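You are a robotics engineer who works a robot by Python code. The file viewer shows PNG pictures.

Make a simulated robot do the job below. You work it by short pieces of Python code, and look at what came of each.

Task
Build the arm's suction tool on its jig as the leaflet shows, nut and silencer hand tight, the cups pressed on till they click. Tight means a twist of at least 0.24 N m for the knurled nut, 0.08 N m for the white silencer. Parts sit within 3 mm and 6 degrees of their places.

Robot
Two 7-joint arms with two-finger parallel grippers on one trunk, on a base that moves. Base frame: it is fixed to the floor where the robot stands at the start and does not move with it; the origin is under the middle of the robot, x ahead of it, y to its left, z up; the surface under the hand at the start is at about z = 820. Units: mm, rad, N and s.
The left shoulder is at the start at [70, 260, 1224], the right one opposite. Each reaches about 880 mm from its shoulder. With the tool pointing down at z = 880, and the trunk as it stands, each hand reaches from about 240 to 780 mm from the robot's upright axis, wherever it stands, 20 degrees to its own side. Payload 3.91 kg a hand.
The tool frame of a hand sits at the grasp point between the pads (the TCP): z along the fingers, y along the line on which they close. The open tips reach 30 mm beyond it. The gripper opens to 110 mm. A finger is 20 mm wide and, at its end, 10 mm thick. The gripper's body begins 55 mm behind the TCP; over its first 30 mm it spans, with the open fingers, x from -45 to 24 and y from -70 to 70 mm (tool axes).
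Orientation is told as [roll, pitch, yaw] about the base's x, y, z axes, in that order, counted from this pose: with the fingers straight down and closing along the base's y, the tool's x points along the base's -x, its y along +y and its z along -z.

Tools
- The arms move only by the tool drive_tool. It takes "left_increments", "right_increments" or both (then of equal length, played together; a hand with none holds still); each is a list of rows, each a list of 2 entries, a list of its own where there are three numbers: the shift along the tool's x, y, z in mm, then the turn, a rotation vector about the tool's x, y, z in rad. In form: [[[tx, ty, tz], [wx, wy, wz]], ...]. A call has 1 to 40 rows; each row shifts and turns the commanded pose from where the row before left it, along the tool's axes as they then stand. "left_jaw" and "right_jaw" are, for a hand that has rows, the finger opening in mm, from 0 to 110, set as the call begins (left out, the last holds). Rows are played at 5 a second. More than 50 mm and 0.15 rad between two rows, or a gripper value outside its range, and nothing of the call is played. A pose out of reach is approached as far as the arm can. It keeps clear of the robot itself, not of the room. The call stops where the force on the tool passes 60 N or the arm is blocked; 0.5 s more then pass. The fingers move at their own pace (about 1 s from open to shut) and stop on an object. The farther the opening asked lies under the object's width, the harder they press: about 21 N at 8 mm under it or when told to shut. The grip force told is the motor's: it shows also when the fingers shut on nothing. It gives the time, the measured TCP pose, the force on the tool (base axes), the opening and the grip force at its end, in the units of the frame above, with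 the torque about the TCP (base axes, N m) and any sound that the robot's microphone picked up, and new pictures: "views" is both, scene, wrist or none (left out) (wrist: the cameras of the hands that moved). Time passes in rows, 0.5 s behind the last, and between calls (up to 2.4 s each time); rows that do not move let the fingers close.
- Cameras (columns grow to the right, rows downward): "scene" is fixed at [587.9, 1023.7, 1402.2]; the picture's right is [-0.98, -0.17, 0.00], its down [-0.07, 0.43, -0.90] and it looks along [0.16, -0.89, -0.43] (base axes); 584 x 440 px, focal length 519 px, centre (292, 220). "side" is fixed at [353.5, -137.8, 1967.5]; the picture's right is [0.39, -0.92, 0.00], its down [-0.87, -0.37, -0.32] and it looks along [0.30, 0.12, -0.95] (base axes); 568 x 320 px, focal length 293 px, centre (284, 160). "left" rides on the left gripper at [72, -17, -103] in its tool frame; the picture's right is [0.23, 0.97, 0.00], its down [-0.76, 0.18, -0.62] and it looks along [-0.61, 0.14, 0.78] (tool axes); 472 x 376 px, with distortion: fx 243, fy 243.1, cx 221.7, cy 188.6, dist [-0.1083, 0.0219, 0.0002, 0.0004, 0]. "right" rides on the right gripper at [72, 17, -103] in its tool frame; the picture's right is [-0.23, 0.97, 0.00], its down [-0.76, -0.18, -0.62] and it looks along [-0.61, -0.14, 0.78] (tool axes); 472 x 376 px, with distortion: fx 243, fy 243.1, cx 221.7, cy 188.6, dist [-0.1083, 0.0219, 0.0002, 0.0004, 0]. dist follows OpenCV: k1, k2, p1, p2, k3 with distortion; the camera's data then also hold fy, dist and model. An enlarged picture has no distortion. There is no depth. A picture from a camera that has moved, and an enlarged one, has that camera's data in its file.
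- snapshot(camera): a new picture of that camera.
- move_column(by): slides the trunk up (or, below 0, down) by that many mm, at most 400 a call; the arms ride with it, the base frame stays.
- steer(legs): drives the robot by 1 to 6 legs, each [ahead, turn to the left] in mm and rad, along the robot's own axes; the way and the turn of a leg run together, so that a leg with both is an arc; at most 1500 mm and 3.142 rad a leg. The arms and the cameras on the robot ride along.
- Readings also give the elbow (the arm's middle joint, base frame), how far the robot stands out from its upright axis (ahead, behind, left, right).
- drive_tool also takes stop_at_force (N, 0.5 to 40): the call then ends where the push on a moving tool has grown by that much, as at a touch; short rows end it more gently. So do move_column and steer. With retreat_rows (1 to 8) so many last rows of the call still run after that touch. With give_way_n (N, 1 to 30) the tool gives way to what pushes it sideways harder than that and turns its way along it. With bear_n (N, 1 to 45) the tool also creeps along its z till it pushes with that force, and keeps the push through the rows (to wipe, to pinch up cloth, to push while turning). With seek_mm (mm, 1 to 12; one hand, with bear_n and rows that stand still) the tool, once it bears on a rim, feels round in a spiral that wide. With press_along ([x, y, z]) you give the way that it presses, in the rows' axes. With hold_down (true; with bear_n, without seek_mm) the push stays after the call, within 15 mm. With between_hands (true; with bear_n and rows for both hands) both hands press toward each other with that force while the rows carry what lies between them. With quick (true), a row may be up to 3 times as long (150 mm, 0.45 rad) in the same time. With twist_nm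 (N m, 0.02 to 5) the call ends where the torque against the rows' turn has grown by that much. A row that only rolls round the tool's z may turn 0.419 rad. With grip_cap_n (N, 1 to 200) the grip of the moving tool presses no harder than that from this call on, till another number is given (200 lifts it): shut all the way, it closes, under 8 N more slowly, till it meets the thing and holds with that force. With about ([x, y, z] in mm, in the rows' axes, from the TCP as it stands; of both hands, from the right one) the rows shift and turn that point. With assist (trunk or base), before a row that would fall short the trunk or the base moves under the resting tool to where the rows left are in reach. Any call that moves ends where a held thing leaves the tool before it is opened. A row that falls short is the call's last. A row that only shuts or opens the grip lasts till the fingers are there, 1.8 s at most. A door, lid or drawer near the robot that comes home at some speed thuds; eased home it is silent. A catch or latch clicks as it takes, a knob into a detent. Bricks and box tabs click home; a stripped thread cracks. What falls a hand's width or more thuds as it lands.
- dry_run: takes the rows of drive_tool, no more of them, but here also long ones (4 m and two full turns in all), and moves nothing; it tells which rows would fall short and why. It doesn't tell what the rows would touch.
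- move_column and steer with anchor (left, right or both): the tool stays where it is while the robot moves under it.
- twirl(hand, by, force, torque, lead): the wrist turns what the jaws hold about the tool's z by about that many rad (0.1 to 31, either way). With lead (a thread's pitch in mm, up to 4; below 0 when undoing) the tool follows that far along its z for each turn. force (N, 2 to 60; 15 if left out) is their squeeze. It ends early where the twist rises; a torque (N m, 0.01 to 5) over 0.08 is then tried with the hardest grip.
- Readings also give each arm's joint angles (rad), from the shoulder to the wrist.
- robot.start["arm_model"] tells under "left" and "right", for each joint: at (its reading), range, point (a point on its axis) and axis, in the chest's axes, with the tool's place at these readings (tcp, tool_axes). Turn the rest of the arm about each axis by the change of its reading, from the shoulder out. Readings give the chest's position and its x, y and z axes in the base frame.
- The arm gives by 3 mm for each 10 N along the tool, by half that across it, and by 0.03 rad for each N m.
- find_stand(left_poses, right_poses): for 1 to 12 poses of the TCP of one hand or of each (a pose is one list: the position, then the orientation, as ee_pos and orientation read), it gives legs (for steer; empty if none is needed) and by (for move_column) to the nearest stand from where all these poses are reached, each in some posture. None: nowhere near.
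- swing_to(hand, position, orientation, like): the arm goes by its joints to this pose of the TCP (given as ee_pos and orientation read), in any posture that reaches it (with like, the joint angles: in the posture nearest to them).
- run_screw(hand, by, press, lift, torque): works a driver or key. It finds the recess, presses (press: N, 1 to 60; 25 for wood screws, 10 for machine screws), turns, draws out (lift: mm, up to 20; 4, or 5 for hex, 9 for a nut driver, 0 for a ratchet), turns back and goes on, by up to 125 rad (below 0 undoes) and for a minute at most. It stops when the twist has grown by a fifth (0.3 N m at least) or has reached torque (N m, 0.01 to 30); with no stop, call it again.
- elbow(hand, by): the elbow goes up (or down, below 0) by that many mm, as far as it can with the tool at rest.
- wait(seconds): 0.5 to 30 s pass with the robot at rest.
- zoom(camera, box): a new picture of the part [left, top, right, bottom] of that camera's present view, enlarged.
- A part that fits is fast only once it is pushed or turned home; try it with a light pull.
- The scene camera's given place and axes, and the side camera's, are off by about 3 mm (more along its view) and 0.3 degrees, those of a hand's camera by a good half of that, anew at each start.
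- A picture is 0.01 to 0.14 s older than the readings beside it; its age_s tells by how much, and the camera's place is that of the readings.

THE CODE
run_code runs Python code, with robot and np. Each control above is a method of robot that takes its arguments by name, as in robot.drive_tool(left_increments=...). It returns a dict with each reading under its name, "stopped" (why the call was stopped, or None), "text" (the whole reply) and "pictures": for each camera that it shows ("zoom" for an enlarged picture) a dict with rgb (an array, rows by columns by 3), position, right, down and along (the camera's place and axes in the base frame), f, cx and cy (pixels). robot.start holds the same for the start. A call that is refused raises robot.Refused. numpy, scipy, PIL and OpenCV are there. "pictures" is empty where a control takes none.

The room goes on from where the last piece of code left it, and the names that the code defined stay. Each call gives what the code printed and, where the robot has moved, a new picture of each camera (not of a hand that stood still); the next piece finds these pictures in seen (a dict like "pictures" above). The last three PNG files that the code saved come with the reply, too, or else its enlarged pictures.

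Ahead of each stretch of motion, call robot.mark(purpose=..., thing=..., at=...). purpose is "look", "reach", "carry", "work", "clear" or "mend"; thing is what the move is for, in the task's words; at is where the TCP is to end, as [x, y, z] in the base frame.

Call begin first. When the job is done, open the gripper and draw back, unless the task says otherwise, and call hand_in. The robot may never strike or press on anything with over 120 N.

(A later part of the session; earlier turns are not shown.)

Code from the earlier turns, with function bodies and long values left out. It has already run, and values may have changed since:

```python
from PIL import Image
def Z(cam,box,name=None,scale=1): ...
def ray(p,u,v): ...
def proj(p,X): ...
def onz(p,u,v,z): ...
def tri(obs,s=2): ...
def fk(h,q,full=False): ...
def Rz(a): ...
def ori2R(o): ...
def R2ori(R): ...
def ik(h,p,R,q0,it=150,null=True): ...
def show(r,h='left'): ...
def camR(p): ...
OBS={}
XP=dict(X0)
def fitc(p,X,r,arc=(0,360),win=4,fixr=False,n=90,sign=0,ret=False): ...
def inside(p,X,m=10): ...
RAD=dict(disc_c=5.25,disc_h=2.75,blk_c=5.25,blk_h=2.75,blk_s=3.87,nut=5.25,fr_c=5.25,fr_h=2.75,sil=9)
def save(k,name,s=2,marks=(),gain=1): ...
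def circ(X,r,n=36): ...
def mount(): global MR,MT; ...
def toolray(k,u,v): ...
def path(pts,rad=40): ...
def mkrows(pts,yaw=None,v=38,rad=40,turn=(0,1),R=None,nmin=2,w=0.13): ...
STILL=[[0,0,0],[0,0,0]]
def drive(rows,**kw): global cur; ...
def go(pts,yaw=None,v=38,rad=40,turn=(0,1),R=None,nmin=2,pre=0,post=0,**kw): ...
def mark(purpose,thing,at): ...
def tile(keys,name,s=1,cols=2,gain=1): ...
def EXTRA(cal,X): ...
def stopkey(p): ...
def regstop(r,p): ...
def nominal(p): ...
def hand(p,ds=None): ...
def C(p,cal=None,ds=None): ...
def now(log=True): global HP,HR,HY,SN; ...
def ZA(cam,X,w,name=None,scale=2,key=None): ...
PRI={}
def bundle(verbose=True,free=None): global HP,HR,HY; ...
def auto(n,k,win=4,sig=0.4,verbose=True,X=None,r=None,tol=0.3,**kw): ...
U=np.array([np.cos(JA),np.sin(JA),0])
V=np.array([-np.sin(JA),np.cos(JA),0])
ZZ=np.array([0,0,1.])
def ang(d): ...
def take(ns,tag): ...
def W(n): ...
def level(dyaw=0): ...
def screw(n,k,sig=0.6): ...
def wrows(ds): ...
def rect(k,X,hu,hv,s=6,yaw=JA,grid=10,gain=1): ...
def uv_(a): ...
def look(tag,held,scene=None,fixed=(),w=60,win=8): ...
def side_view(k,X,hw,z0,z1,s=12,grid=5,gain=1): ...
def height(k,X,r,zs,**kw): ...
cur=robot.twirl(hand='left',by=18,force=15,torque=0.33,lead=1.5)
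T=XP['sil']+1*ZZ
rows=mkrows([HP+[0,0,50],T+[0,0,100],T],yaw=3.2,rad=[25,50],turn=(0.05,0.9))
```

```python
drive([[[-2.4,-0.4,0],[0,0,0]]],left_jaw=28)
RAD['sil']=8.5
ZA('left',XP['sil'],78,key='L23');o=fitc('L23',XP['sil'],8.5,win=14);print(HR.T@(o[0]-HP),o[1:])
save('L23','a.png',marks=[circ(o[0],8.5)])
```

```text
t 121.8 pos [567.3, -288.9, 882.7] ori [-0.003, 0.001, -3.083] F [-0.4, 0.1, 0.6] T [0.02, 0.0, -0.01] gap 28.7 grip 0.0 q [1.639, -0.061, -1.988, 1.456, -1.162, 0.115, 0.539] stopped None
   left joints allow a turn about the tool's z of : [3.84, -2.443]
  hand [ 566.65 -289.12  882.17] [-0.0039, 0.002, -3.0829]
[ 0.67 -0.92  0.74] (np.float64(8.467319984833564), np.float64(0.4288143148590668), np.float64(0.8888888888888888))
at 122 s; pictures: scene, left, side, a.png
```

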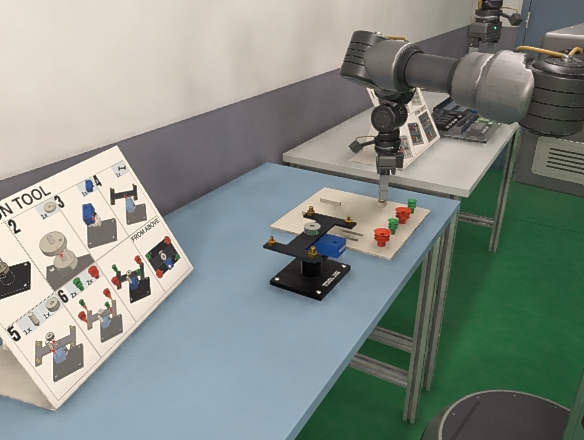

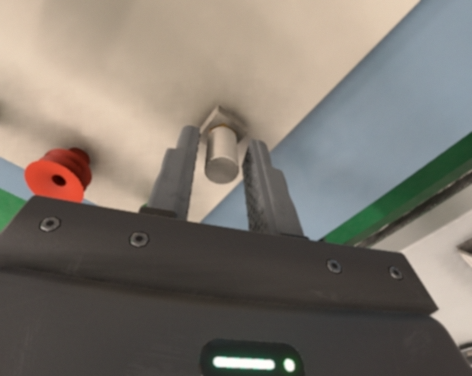

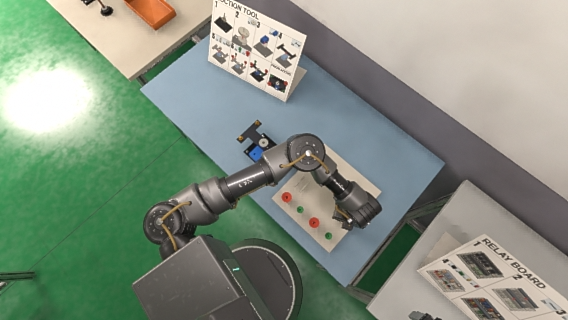

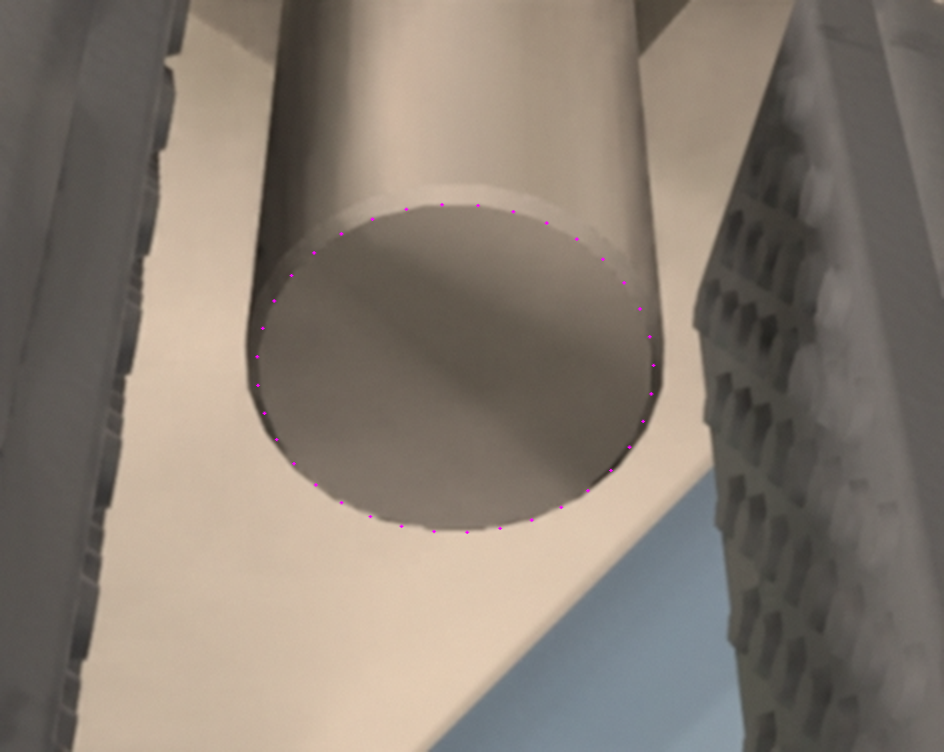

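```python
XP['h_sil']=HR.T@(o[0]-HP);XP['h_sil'][1]=-0.55;RAD['h_sil']=8.5
drive([[[0.4,-0.2,0],[0,0,0]],STILL],left_jaw=8)
assert 15<cur['left_finger_gap']<21
RG=HR.copy();RT=Rz(-1.75-HY)@RG
T=XP['port']+56*ZZ-RT@XP['h_sil']
mark('carry','white silencer',T)
go([HP+[0,0,135],T+[0,0,48],T],R=RT,rad=[75,35],post=1,turn=(0.1,0.88));print(T,R2ori(RT).tolist())
look(24,['h_sil'],win=12,fixed=['nutT'])
bundle(['h_sil','port']);print(W('h_sil')-XP['port'])
ZA('scene',XP['port']+22*ZZ,50,key='S24');save('S24','a.png',marks=[XP['port']+np.arange(0,60,2)[:,None]*ZZ]);
ZA('left',XP['port']+20*ZZ,110,'b.png',key='L24');
```

```text
t 122.8 pos [567.4, -289.4, 882.9] ori [-0.003, 0.001, -3.083] F [0.3, 0.3, 0.9] T [0.01, -0.01, -0.02] gap 16.9 grip 16.7 q [1.639, -0.059, -1.99, 1.45, -1.162, 0.117, 0.534] stopped None
   left joints allow a turn about the tool's z of : [3.84, -2.443]
  hand [ 567.73 -289.57  882.94] [-0.0041, 0.0017, -3.0819]
t 126.9 pos [656.1, 116.3, 973.9] ori [-0.004, 0.0, -1.748] F [-0.3, 0.2, -0.9] T [-0.02, 0.04, -0.02] gap 16.9 grip 17.5 q [2.042, 1.093, -2.155, 2.293, -1.312, 0.061, 1.497] stopped None
   left joints allow a turn about the tool's z of : [4.363, -1.396]
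  hand [656.29 116.76 974.09] [-0.0046, 0.0005, -1.7473]
[658.13 114.37 976.59] [-0.0040510812932059714, 0.0016728312945553103, -1.75]
j1 L24_j1 no blob
j2 L24_j2 no blob
j3 L24_j3 no blob
j4 L24_j4 no blob
h_sil L24_h_sil [ 0.02 -0.59  0.  ] r 8.51 res 0.38 ok 0.86 True
nutT L24_nutT [-0.8   1.39  0.  ] r 5.26 res 0.10 ok 1.00 True
h_sil S24_h_sil [ 0.06 -3.11  0.  ] r 9.14 res 0.53 ok 0.44 False
left [ 0.4   0.32  3.24 -2.18 -1.34  0.78] +- [0.21 0.25 0.3  0.74 0.67 0.66]
left [ 652.1  191.4 1079.4] [ 0.32 -1.35  0.35 -0.7  -0.65 -0.74] prior [-0.19 -0.46 -0.19 -0.62 -0.53 -0.67] +- [0.25 0.35 0.45 0.9  0.9  0.9 ]
h_sil [ 0.24 -0.45  0.43] +- [27.86  6.56 41.  ]
port [657.67 115.19 919.87] +- [0.22 0.23 0.17]
rms 0.50 [(('h_nut', 'L19_h_nut'), [-0.2, 1.0])] fing 1.9
hand [656.79 115.87 974.62] [-0.0045, 0.0004, -1.7474]
[-1.28  0.99 54.32]
at 127 s; pictures: scene, left, side, a.png, b.png
```

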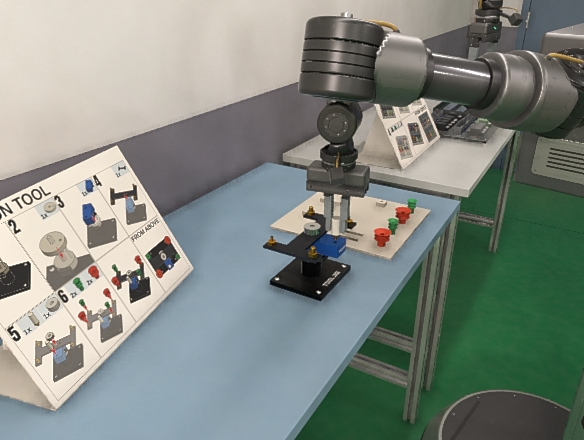

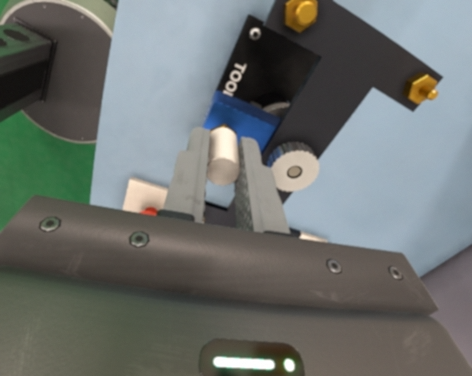

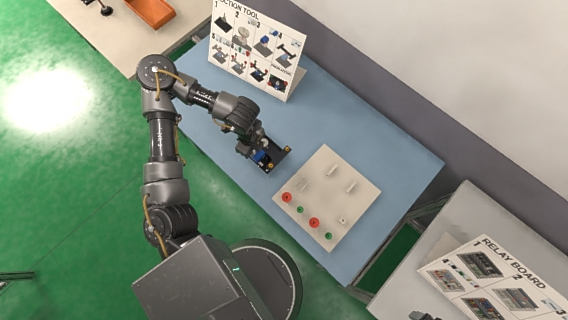

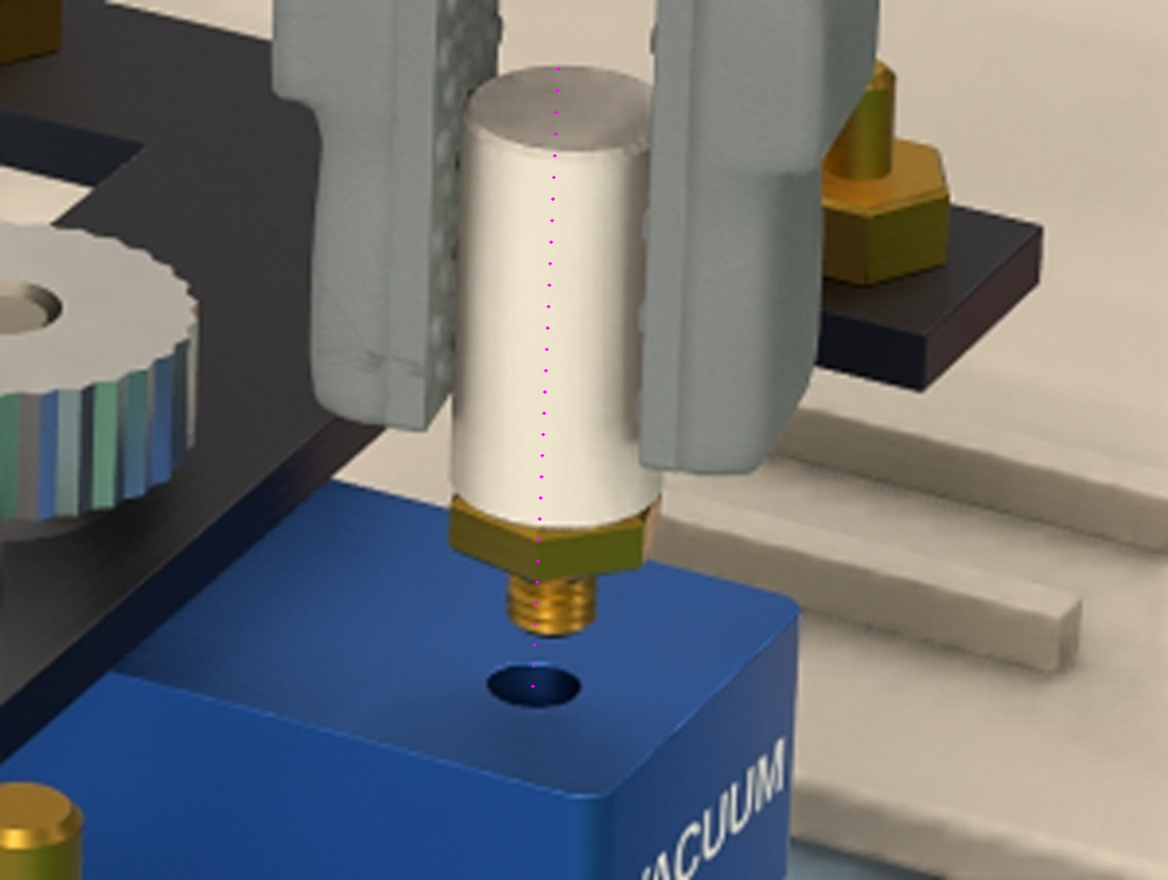

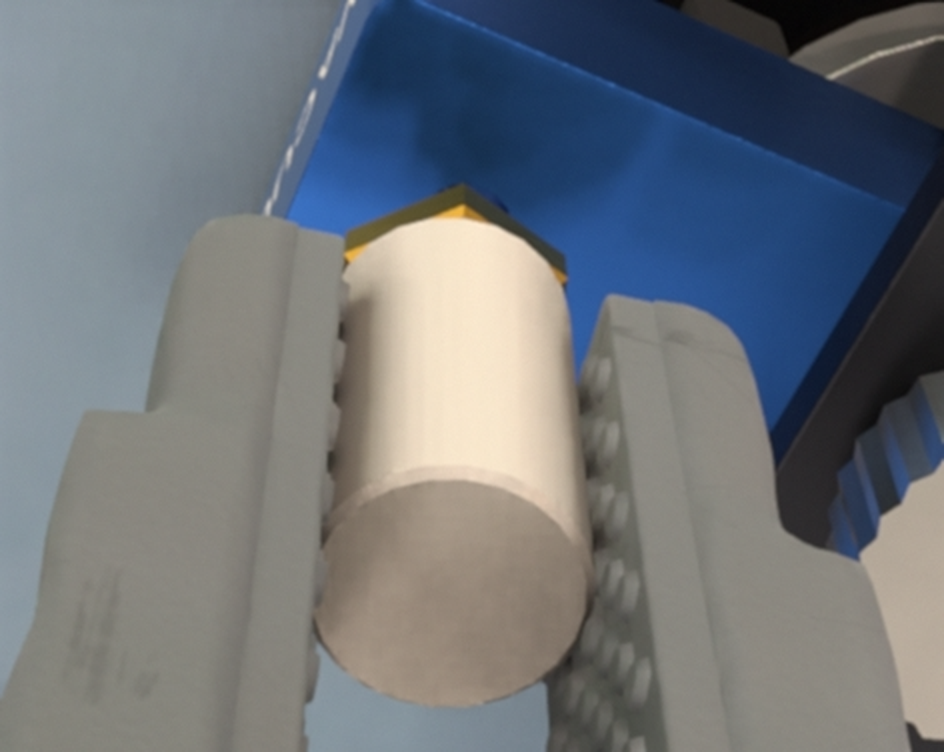

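```python
del OBS['h_nut','L19_h_nut']
Xs=onz(C('S24'),566/2,105/2,W('h_sil')[2])
auto('h_sil','S24',X=Xs,win=3,arc=[(-140,130)],sig=0.5,tol=0.5)
RAD.update(bFL=3.8,bBR=3.8,bFR=1.9,bBL=1.9)
for n,(u,v) in dict(bFL=(268,185),bBL=(853-584,187),bFR=(264,631-440),bBR=(851-584,631-440)).items():
    XP[n]=onz(C('S16_'+n),u,v,946);o=auto(n,'S16_'+n,win=2.5,sig=0.6)
    if o is None: OBS[n,'S16_'+n]=(u,v,0.8)
auto('bFR','L21_bFR',X=onz(C('L21_bFR'),484/2,268/2,946),win=3)
for n in('bFL','bBL'):ZA('left',XP[n],78,key='L24_'+n);auto(n,'L24_'+n,win=5)
tile(['L24_bFL','L24_bBL','L24_j2'],'a.png')
bundle(['h_sil','port','bFL','bBL','bFR','bBR']);print(W('h_sil')-XP['port'])
Xb=W('h_sil')+HR@[0,0,34]
save('S24','b.png',marks=[circ(W('h_sil'),8.5),circ(Xb,9),circ(W('h_sil')+HR@[0,0,48],3.7)]);save('L24','c.png',marks=[circ(W('h_sil'),8.5),circ(Xb,9),circ(XP['port'],3.95)])
```

```text
h_sil S24 [-0.47  0.6   0.  ] r 8.39 res 0.11 ok 0.99 True
bFL S16_bFL [-0.05  0.22  0.  ] r 3.97 res 0.12 ok 0.97 True
bBL S16_bBL [-0.12  0.15  0.  ] r 1.99 res 0.21 ok 0.97 True
bFR S16_bFR [-0.17 -0.51  0.  ] r 1.97 res 0.21 ok 0.97 True
bBR S16_bBR [0.02 0.38 0.  ] r 3.94 res 0.18 ok 0.94 True
bFR L21_bFR [0.01 0.03 0.  ] r 1.97 res 0.10 ok 0.99 True
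bFL L24_bFL [-0.05 -0.22  0.  ] r 3.86 res 0.53 ok 0.21 False
bBL L24_bBL [0.29 1.09 0.  ] r 2.99 res 0.16 ok 0.11 False
left [ 0.42  0.29  3.22 -2.36 -1.44  0.78] +- [0.21 0.25 0.3  0.7  0.66 0.66]
left [ 652.1  191.4 1079.4] [ 0.32 -1.36  0.33 -0.7  -0.64 -0.74] prior [-0.19 -0.46 -0.19 -0.62 -0.53 -0.67] +- [0.2  0.27 0.3  0.9  0.88 0.89]
bBL [775.62 159.98 945.93] +- [ 9.6  43.35 22.99]
bBR [720.62  10.55 945.85] +- [ 6.09 45.22 20.45]
bFL [691.57 191.09 945.9 ] +- [ 5.62 43.53 23.94]
bFR [636.68  37.68 944.03] +- [0.22 0.23 0.21]
h_sil [ 0.86 -0.59 -0.47] +- [0.31 0.19 0.4 ]
port [657.66 115.2  919.87] +- [0.22 0.23 0.17]
rms 0.46 [] fing 1.8
hand [656.79 115.86 974.6 ] [-0.0045, 0.0004, -1.7474]
[-1.3   1.61 55.21]
at 127 s; pictures: a.png, b.png, c.png
```

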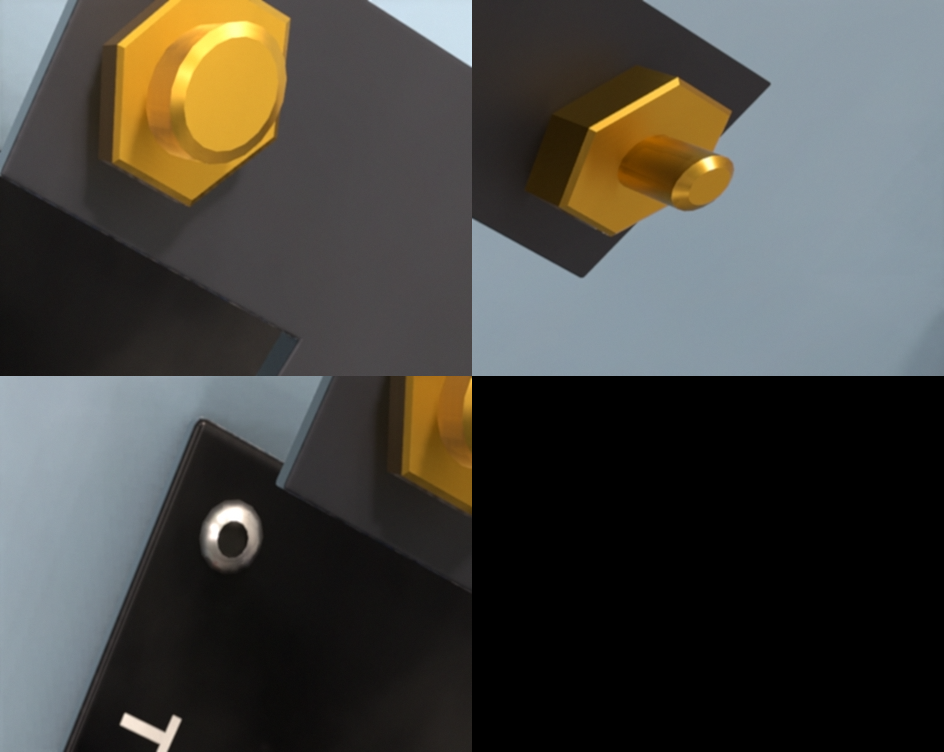

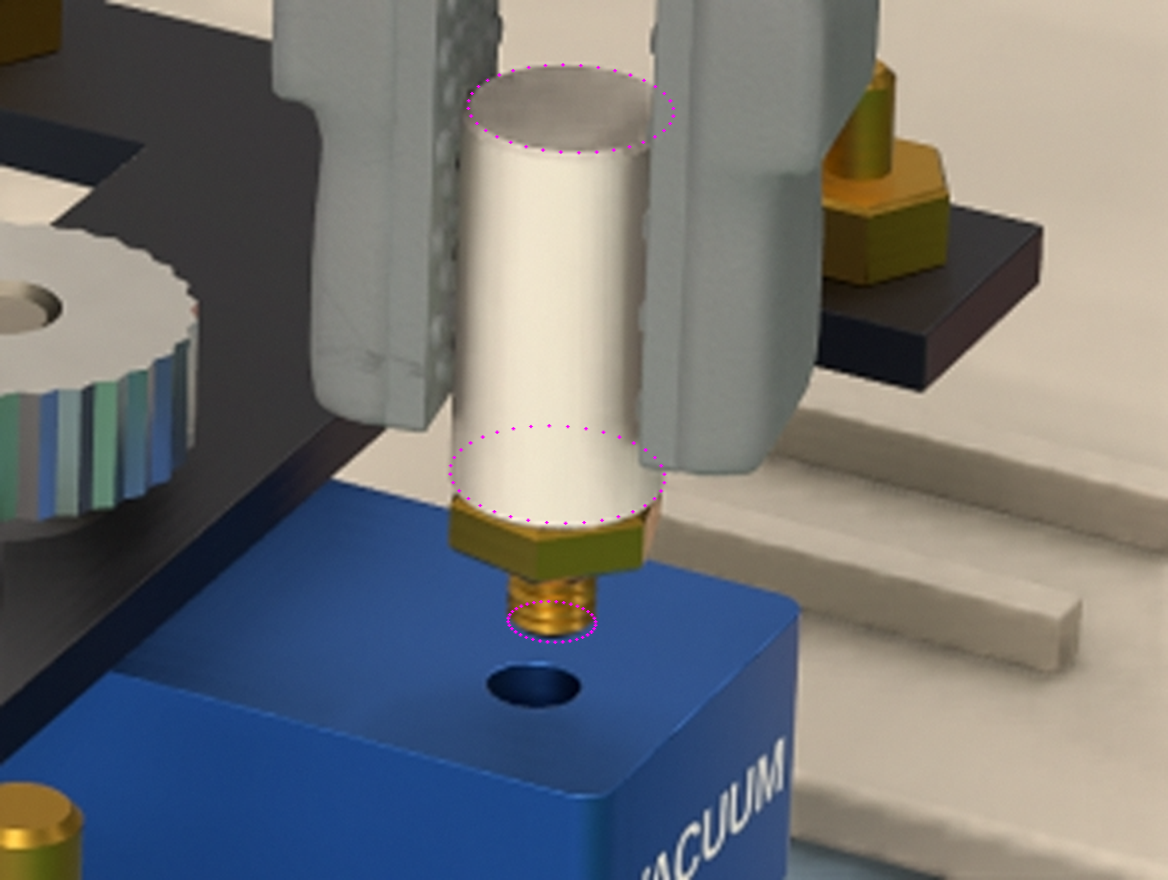

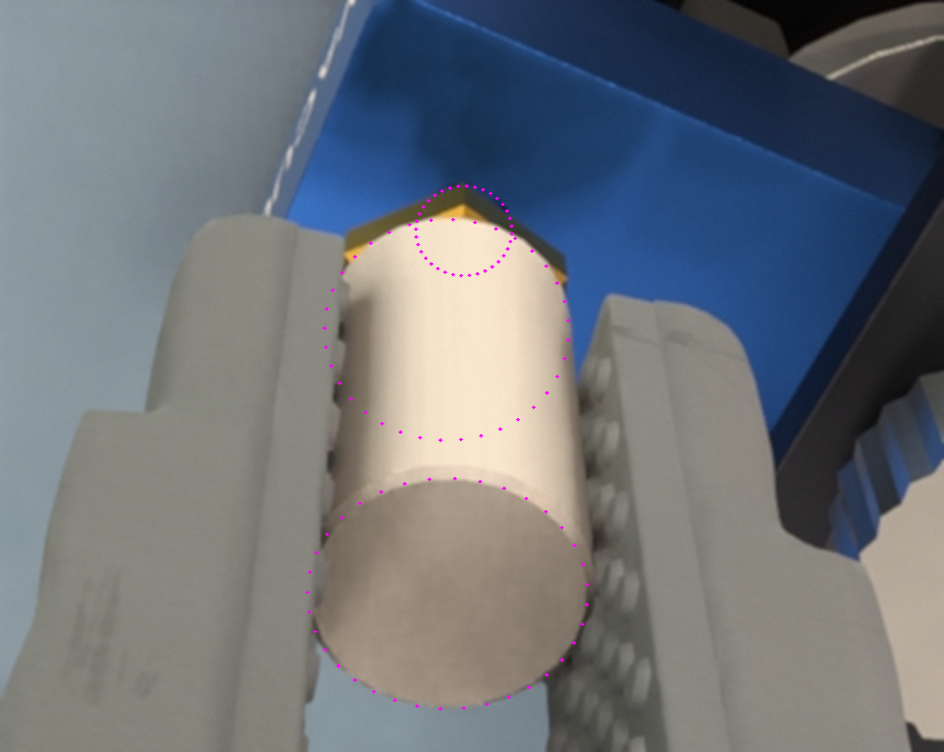

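```python
RAD.update(bFL=3.95,bBR=3.95,bFR=1.97,bBL=1.97)
for n,u,v in(('bFL',228,81),('bBL',711-472,185)):
    if auto(n,'L24_'+n,X=onz(C('L24_'+n),u,v,944),win=3) is None: OBS[n,'L24_'+n]=(u,v,1.2)
OBS['j2','L24_j2']=(232,539-376,0.8)
PRI['bBR']=lambda X:(X['bBR'][2]-(X['bFR'][2]+X['bBL'][2]-X['bFL'][2]))/0.1
bundle(['h_sil','port','bFL','bBL','bFR','bBR'])
for n in('bFL','bBL','bFR','bBR'):d=XP[n]-XP['stud'];print(n,d@U,d@V)
e=XP['port']-(W('h_sil')+HR@[0,0,48]);print(e)
mark('carry','white silencer',HP+e-[0,0,3])
drive(wrows([[e[0]*.7,e[1]*.7,-2],[e[0]*.3,e[1]*.3,-2.5],[0,0,-2]]+[[0,0,-1.1]]*9),stop_at_force=5)
look(25,[],win=12,fixed=['nutT','bFL','bBL'])
ZA('scene',XP['port']+22*ZZ,50,key='S25');auto('h_sil','S25',win=5,arc=[(-140,130)],sig=0.5,tol=0.5)
bundle(['h_sil']);print(W('h_sil')+HR@[0,0,48]-XP['port'])
save('S25','a.png',marks=[XP['port']+np.arange(0,60,2)[:,None]*ZZ]);
Image.fromarray(side_view('S24',XP['port']+[-1.3,1.4,0],10,920,945,s=40,grid=1)).save('b.png')
```

```text
bFL L24_bFL [-0.07  0.11  0.  ] r 3.89 res 0.64 ok 0.33 False
bBL L24_bBL [-0.06 -0.19  0.  ] r 2.00 res 0.15 ok 0.89 True
left [ 0.45  0.3   3.21 -2.34 -1.64  0.87] +- [0.21 0.25 0.3  0.7  0.66 0.66]
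left [ 652.1  191.4 1079.4] [ 0.36 -1.42  0.25 -0.76 -0.07 -1.18] prior [-0.19 -0.46 -0.19 -0.62 -0.53 -0.67] +- [0.19 0.22 0.23 0.83 0.74 0.78]
bBL [776.44 156.34 944.  ] +- [0.26 0.28 0.22]
bBR [721.28   5.6  943.62] +- [0.23 0.52 0.26]
bFL [691.76 188.5  944.42] +- [0.26 0.29 0.23]
bFR [636.65  37.67 944.04] +- [0.22 0.23 0.21]
h_sil [ 0.88 -0.6  -0.52] +- [0.27 0.19 0.34]
port [657.64 115.2  919.85] +- [0.22 0.23 0.17]
rms 0.49 [] fing 1.8
hand [656.83 115.81 974.53] [-0.0051, 0.0003, -1.7478]
bFL -45.54433352338798 80.35530735705028
bBL 45.03310839341846 79.89167110000515
bFR -44.339545280566526 -80.2205615588559
bBR 46.1610376338523 -80.62096440434495
[ 1.48 -1.64 -7.2 ]
t 129.6 pos [658.8, 114.8, 963.2] ori [-0.004, 0.0, -1.748] F [0.0, 1.2, 0.2] T [0.04, -0.02, -0.03] gap 16.9 grip 16.7 q [2.005, 1.086, -2.157, 2.279, -1.293, 0.03, 1.489] stopped stopped in row 11 (left hand): the force on the tool changed by as much as was asked; the commanded pose now lies on the row's line, as far along as the tool got
   left joints allow a turn about the tool's z of : [4.363, -1.396]
   stopped in row 11 (left hand) : the force on the tool changed by as much as was asked; the commanded pose now lies on the row's line, as far along as the tool got
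  hand [658.22 114.58 963.  ] [-0.0053, 0.0001, -1.7478]
j1 L25_j1 no blob
j2 L25_j2 [0.36 0.17 0.  ] size 1.04 True
j3 L25_j3 no blob
j4 L25_j4 no blob
nutT L25_nutT [0.23 0.16 0.  ] r 5.30 res 0.09 ok 1.00 True
bFL L25_bFL [ 0.42 -0.63  0.  ] r 3.96 res 0.20 ok 1.00 True
bBL L25_bBL [0.23 0.29 0.  ] r 2.00 res 0.21 ok 0.90 True
h_sil S25 [-0.33  0.53  0.  ] r 8.38 res 0.18 ok 0.99 True
left [ 0.43  0.26  3.21 -2.49 -1.5   0.8 ] +- [0.21 0.24 0.3  0.69 0.65 0.66]
left [ 653.5  188.6 1067.9] [ 0.31  0.14  0.22 -0.89 -1.33 -0.46] prior [ 0.58  0.22  0.2  -0.35 -1.24 -0.19] +- [0.18 0.2  0.19 0.77 0.65 0.67]
h_sil [ 0.67 -0.55 -0.17] +- [0.25 0.19 0.3 ]
rms 0.71 [(('bFL', 'L24_bFL'), [2.9, 11.1])] fing 1.8
hand [657.96 114.5  963.03] [-0.0051, -0.0004, -1.7481]
[-0.38  0.07 -4.62]
at 130 s; pictures: scene, left, side, a.png, b.png
```

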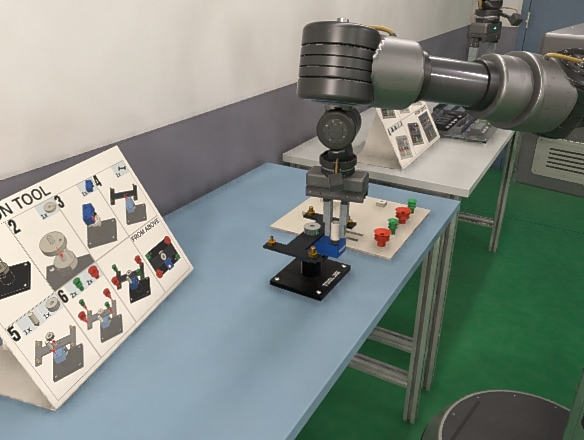

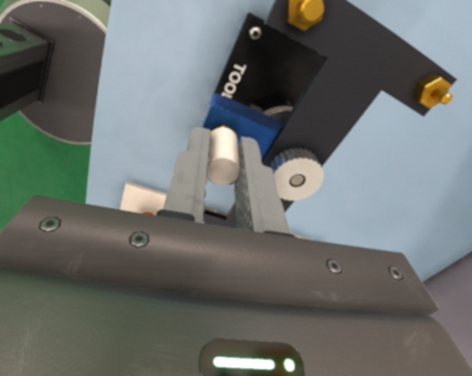

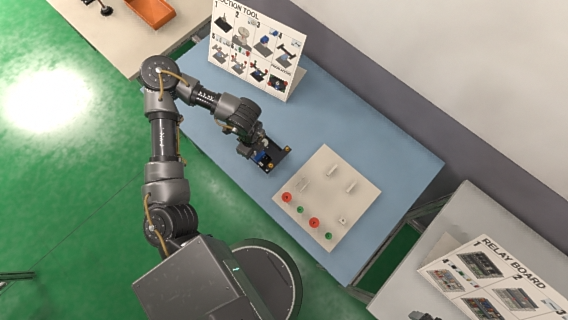

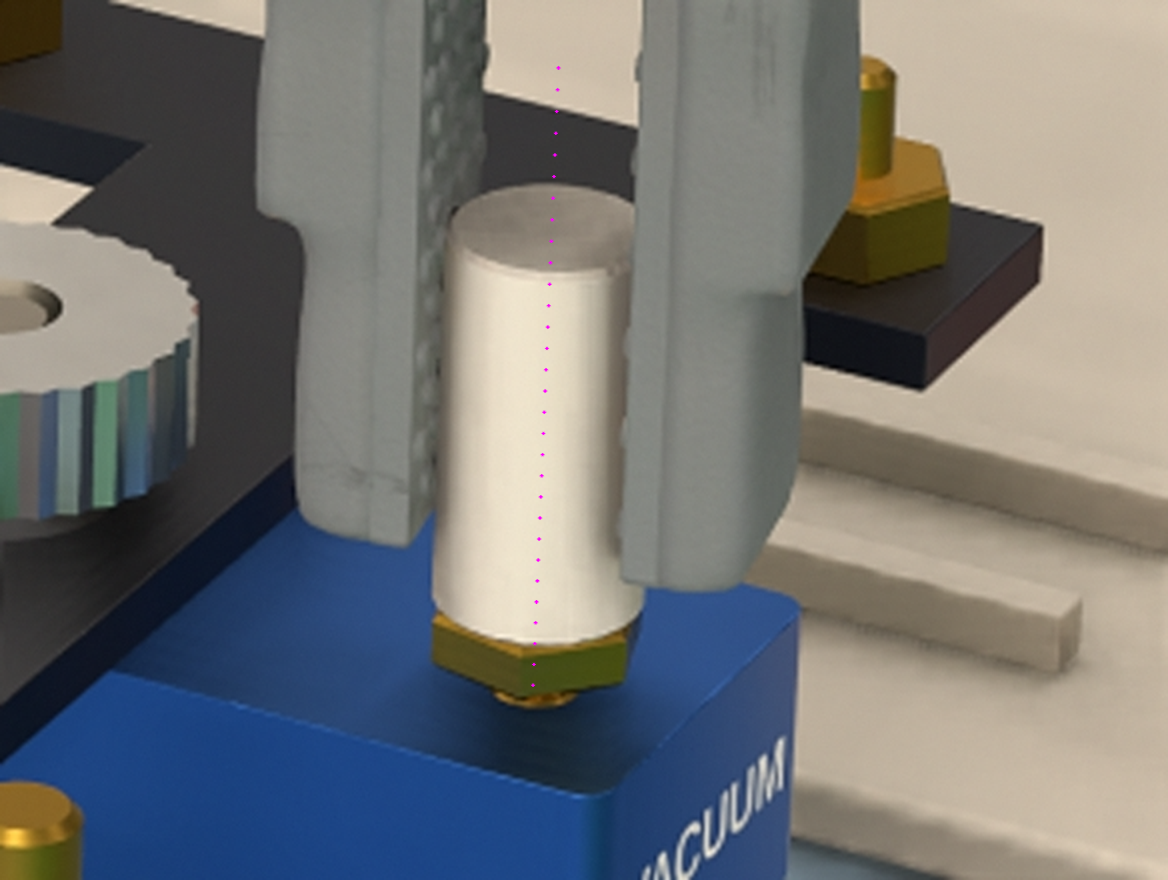

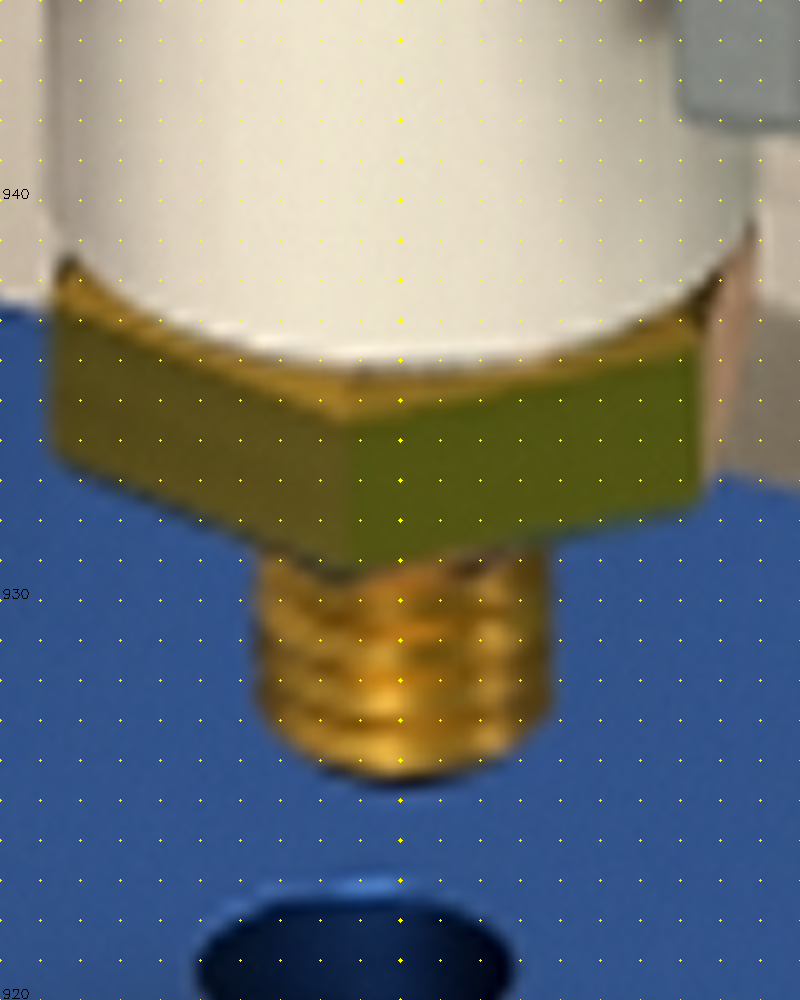

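```python
del OBS['bFL','L24_bFL']
print(height('S25',XP['port'],8.4,np.arange(961,966,1.),arc=[(-140,130)]))
mark('work','white silencer',HP-[0,0,3.7])
cur=robot.twirl(hand='left',by=24,force=15,torque=0.125,lead=1.25);show(cur);print(now());print(cur['text'][-200:])
ZA('scene',XP['port']+22*ZZ,50,key='S26');save('S26','a.png',marks=[XP['port']+np.arange(0,60,2)[:,None]*ZZ]);
```

```text
(np.float64(963.06), array([-0.09, -0.01]), array([8.37, 0.11, 0.99]))
t 178.5 pos [656.4, 115.7, 961.3] ori [0.005, -0.006, 0.022] F [0.9, 1.3, -0.6] T [-0.08, -0.07, 0.06] gap 17.3 grip 13.1 q [1.782, 1.129, -1.843, 2.286, -1.456, 0.009, -3.018] stopped the arm has no room for the strokes
   fingers rolled : 13.055
   strokes : 12
(array([657.34, 116.02, 961.31]), array([ 0.  , -0.01,  0.02]))
ition: [128.9, -33.3, 1224.6]
chest axes: [[0.8642, -0.5032, -0.0004], [0.5032, 0.8642, -0.0009], [0.0008, 0.0006, 1.0]]
fingers rolled: 13.055
strokes: 12
stopped: the arm has no room for the strokes
at 178 s; pictures: scene, left, side, a.png
```

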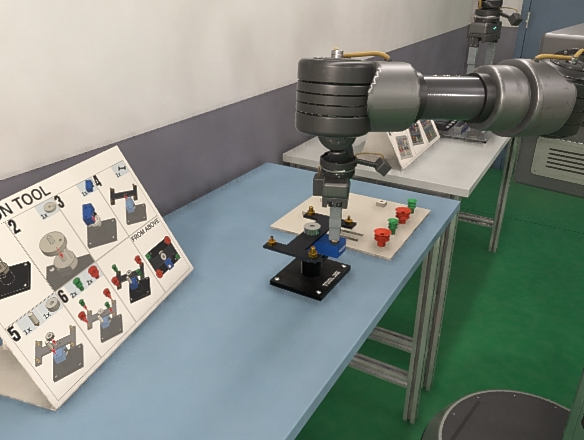

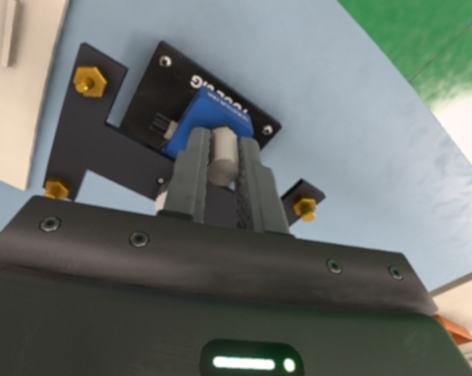

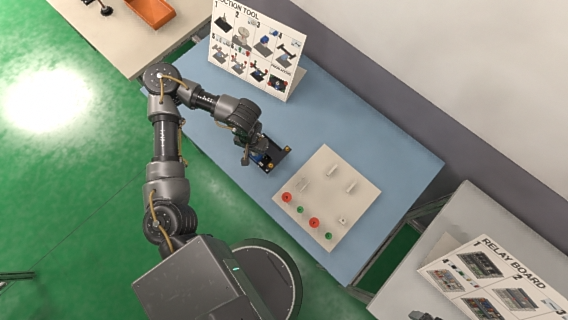

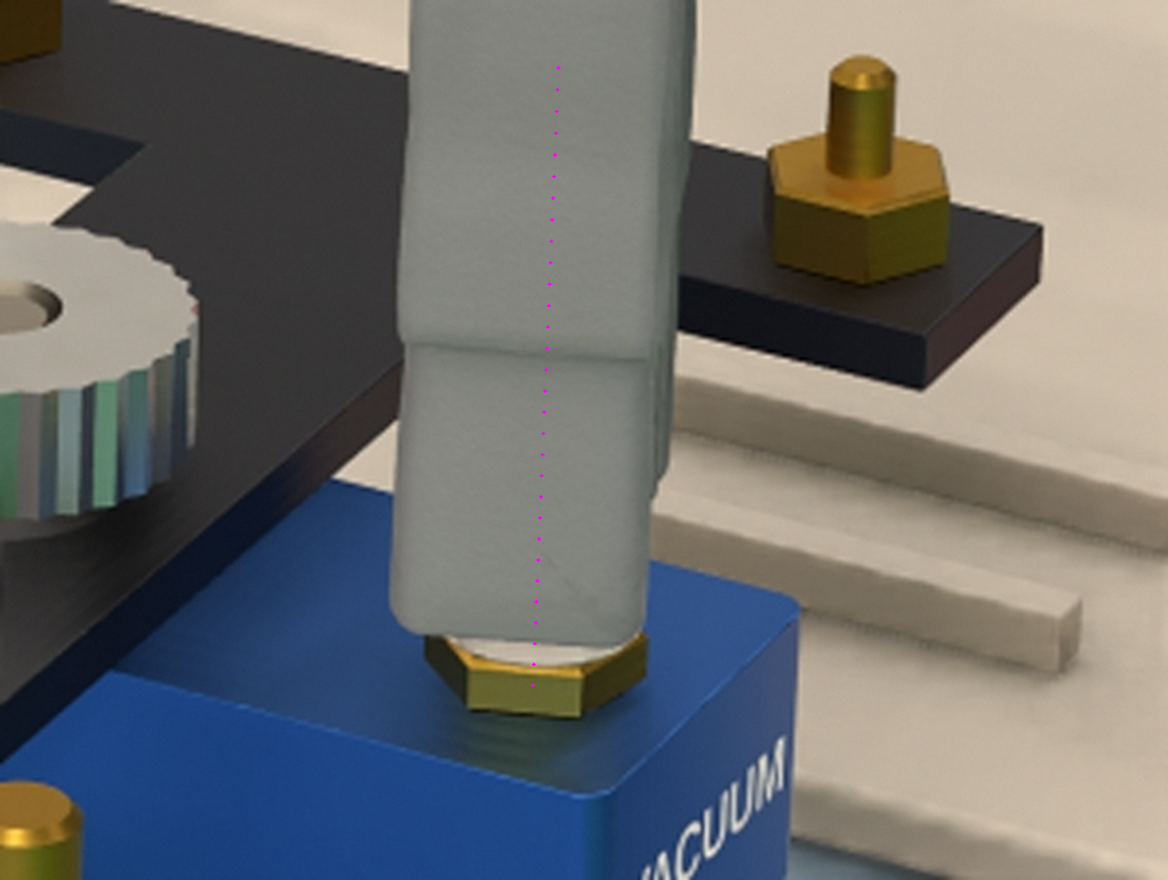

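```python
look(26,[],win=10,fixed=['bFR','bFL'] if False else ['bFR','bBL'])
ZA('left',XP['bBR'],78,key='L26_bBR')
bundle(['port','bFL','bBL','bFR','bBR']);print(HP+HR@[0,-0.55,15]-XP['port'])
ZA('left',XP['port']+41*ZZ,78,key='L26_sil');print(height('L26_sil',XP['port'],8.45,np.arange(959,964,.5)))
ZA('scene',XP['port'],30,key='S26b')
Image.fromarray(np.hstack([side_view(k,XP['port'],12,910,935,s=24,grid=1,gain=1.3) for k in('S25','S26b')])).save('b.png')
print(robot.wait.__doc__)
```

```text
j1 L26_j1 [-0.66  0.52  0.  ] size 1.03 True
j2 L26_j2 [-0.65  0.73  0.  ] size 0.99 True
j4 L26_j4 no blob
bFR L26_bFR [-0.6  0.1  0. ] r 2.06 res 0.42 ok 0.76 False
bBL L26_bBL [2.03 1.48 0.  ] r 2.00 res 0.36 ok 0.71 False
left [ 0.33  0.28  3.19 -2.43 -1.46  0.69] +- [0.2  0.24 0.29 0.69 0.65 0.65]
left [ 585.7   96.6 1065.8] [-0.38 -0.78 -0.23  1.13 -0.07 -0.41] prior [-0.94 -0.32 -0.01  1.26  0.07 -0.25] +- [0.3  0.3  0.31 0.88 0.89 0.78]
bBL [776.31 156.56 944.04] +- [0.25 0.25 0.21]
bBR [721.07   6.59 944.04] +- [0.22 0.5  0.25]
bFL [691.93 187.77 944.02] +- [0.23 0.26 0.22]
bFR [636.58  37.67 944.01] +- [0.2  0.21 0.2 ]
port [657.56 115.24 919.83] +- [0.2  0.21 0.17]
rms 0.47 [] fing 1.8
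hand [657.91 115.56 961.09] [0.0036, -0.0062, 0.0221]
[ 0.46 -0.17 26.26]
(np.float64(961.22), array([ 0.07, -0.28]), array([8.43, 0.28, 0.87]))
None
at 178 s; pictures: b.png
```

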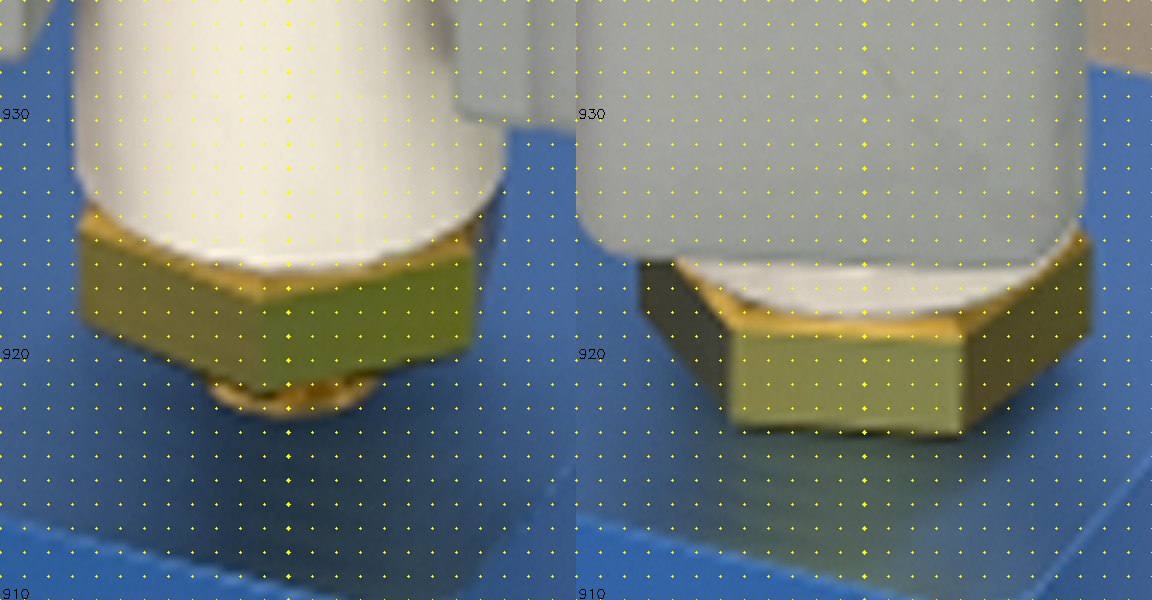

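```python
def rolls(a,mx=0.4):
    n=int(np.ceil(abs(a)/mx))+1;w=np.ones(n);w[0]=w[-1]=0.5
    return [[[0,0,0],[0,0,float(x)]] for x in a*w/w.sum()]
mark('work','white silencer',HP-[0,0,0.8])
rows=wrows([[-0.3,0.1,-0.4]])+rolls(-5.1)
print(robot.dry_run(left_increments=rows)['text'])
drive(rows,left_jaw=27)
look(27,[],win=10,fixed=['nutT','bFL'])
bundle(['port']);print(HP+HR@[0,-0.55,15]-XP['port'])
ZA('left',XP['port']+41*ZZ,78,key='L27_sil');o=fitc('L27_sil',XP['port']+41.3*ZZ,8.45,win=10);print(HR.T@(o[0]-HP),o[1:]);save('L27_sil','a.png',marks=[circ(o[0],8.45)])
```

```text
every row is in reach
t 182.2 pos [659.4, 116.3, 959.3] ori [0.007, 0.005, -1.16] F [0.3, 0.4, -0.2] T [-0.01, 0.01, 0.03] gap 26.9 grip 0.2 q [2.056, 1.063, -2.248, 2.283, -1.248, 0.014, 2.08] stopped None
   left joints allow a turn about the tool's z of : [5.061, -0.873]
  hand [659.09 116.96 959.63] [0.0066, 0.0053, -1.1595]
j1 L27_j1 [ 0.73 -0.08  0.  ] size 0.66 False
j2 L27_j2 [-0.09  0.81  0.  ] size 1.04 True
j3 L27_j3 no blob
nutT L27_nutT [ 0.06 -0.68  0.  ] r 5.23 res 0.45 ok 0.27 False
bFL L27_bFL [-0.44  0.74  0.  ] r 3.96 res 0.14 ok 0.88 True
left [ 0.3   0.32  3.15 -2.34 -1.46  0.73] +- [0.2  0.24 0.29 0.68 0.64 0.65]
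left [ 613.1  176.  1065.2] [ 0.36 -1.39  0.15 -0.01 -0.02 -0.63] prior [ 0.31 -0.66 -0.33 -0.1  -0.43 -0.49] +- [0.26 0.19 0.34 0.74 0.83 0.89]
port [657.53 115.28 919.82] +- [0.2  0.2  0.17]
rms 0.46 [] fing 1.8
hand [659.14 116.22 960.1 ] [0.0063, 0.0055, -1.1597]
[ 1.16  0.84 25.28]
[-0.66 -1.46 -1.03] (np.float64(8.413041968989733), np.float64(0.2700247051422073), np.float64(0.8777777777777778))
at 182 s; pictures: scene, left, side, a.png
```

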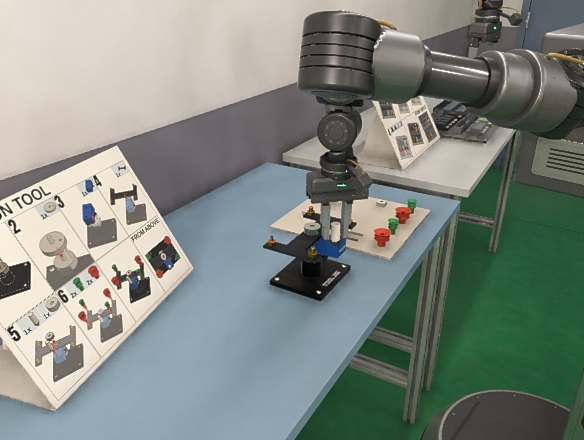

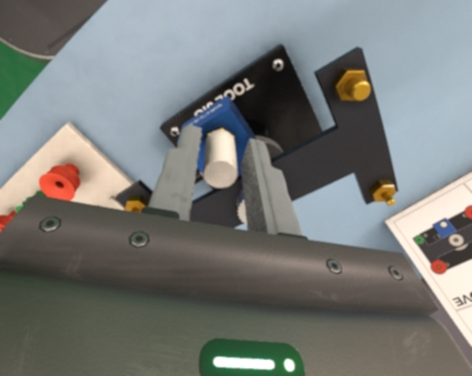

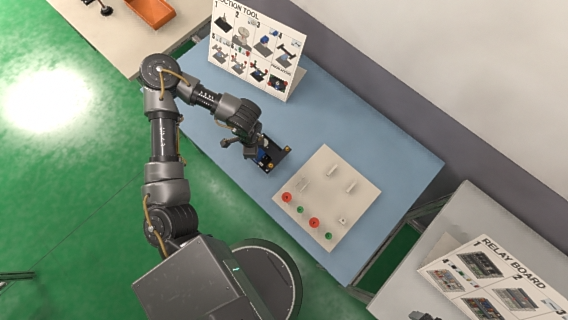

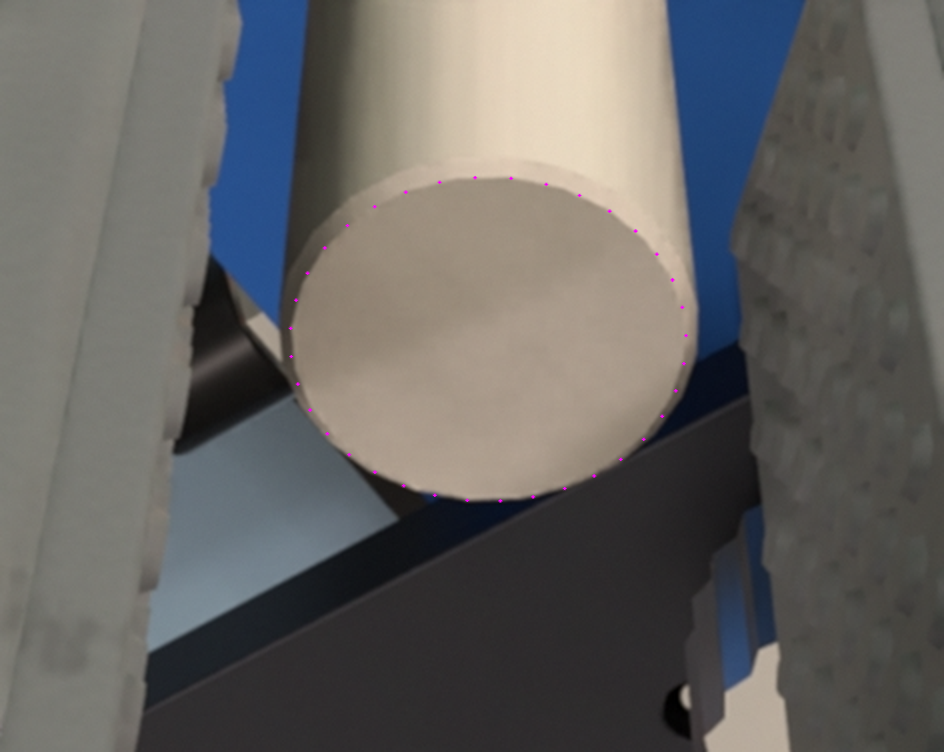

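```python
ZA('scene',XP['port']+22*ZZ,50,key='S27')
drive(wrows([[-0.9,-0.6,0]])+[STILL,STILL]+rolls(4.7,0.35),left_jaw=8,twist_nm=0.16)
ZA('scene',XP['port'],30,key='S28b')
Image.fromarray(np.hstack([side_view(k,XP['port'],12,910,935,s=24,grid=1,gain=1.3) for k in('S27','S28b')])).save('b.png')
```

```text
t 186.2 pos [657.5, 115.2, 960.4] ori [-0.002, -0.001, 0.415] F [-0.1, -3.0, 0.4] T [-0.1, -0.02, 0.05] gap 16.8 grip 17.8 q [2.056, 1.07, -2.244, 2.286, -1.244, 0.014, -2.627] stopped None
   left joints allow a turn about the tool's z of : [0.349, -5.585]
  hand [657.25 115.69 959.41] [-0.0022, -0.0021, 0.4166]
at 186 s; pictures: scene, left, side, b.png
```

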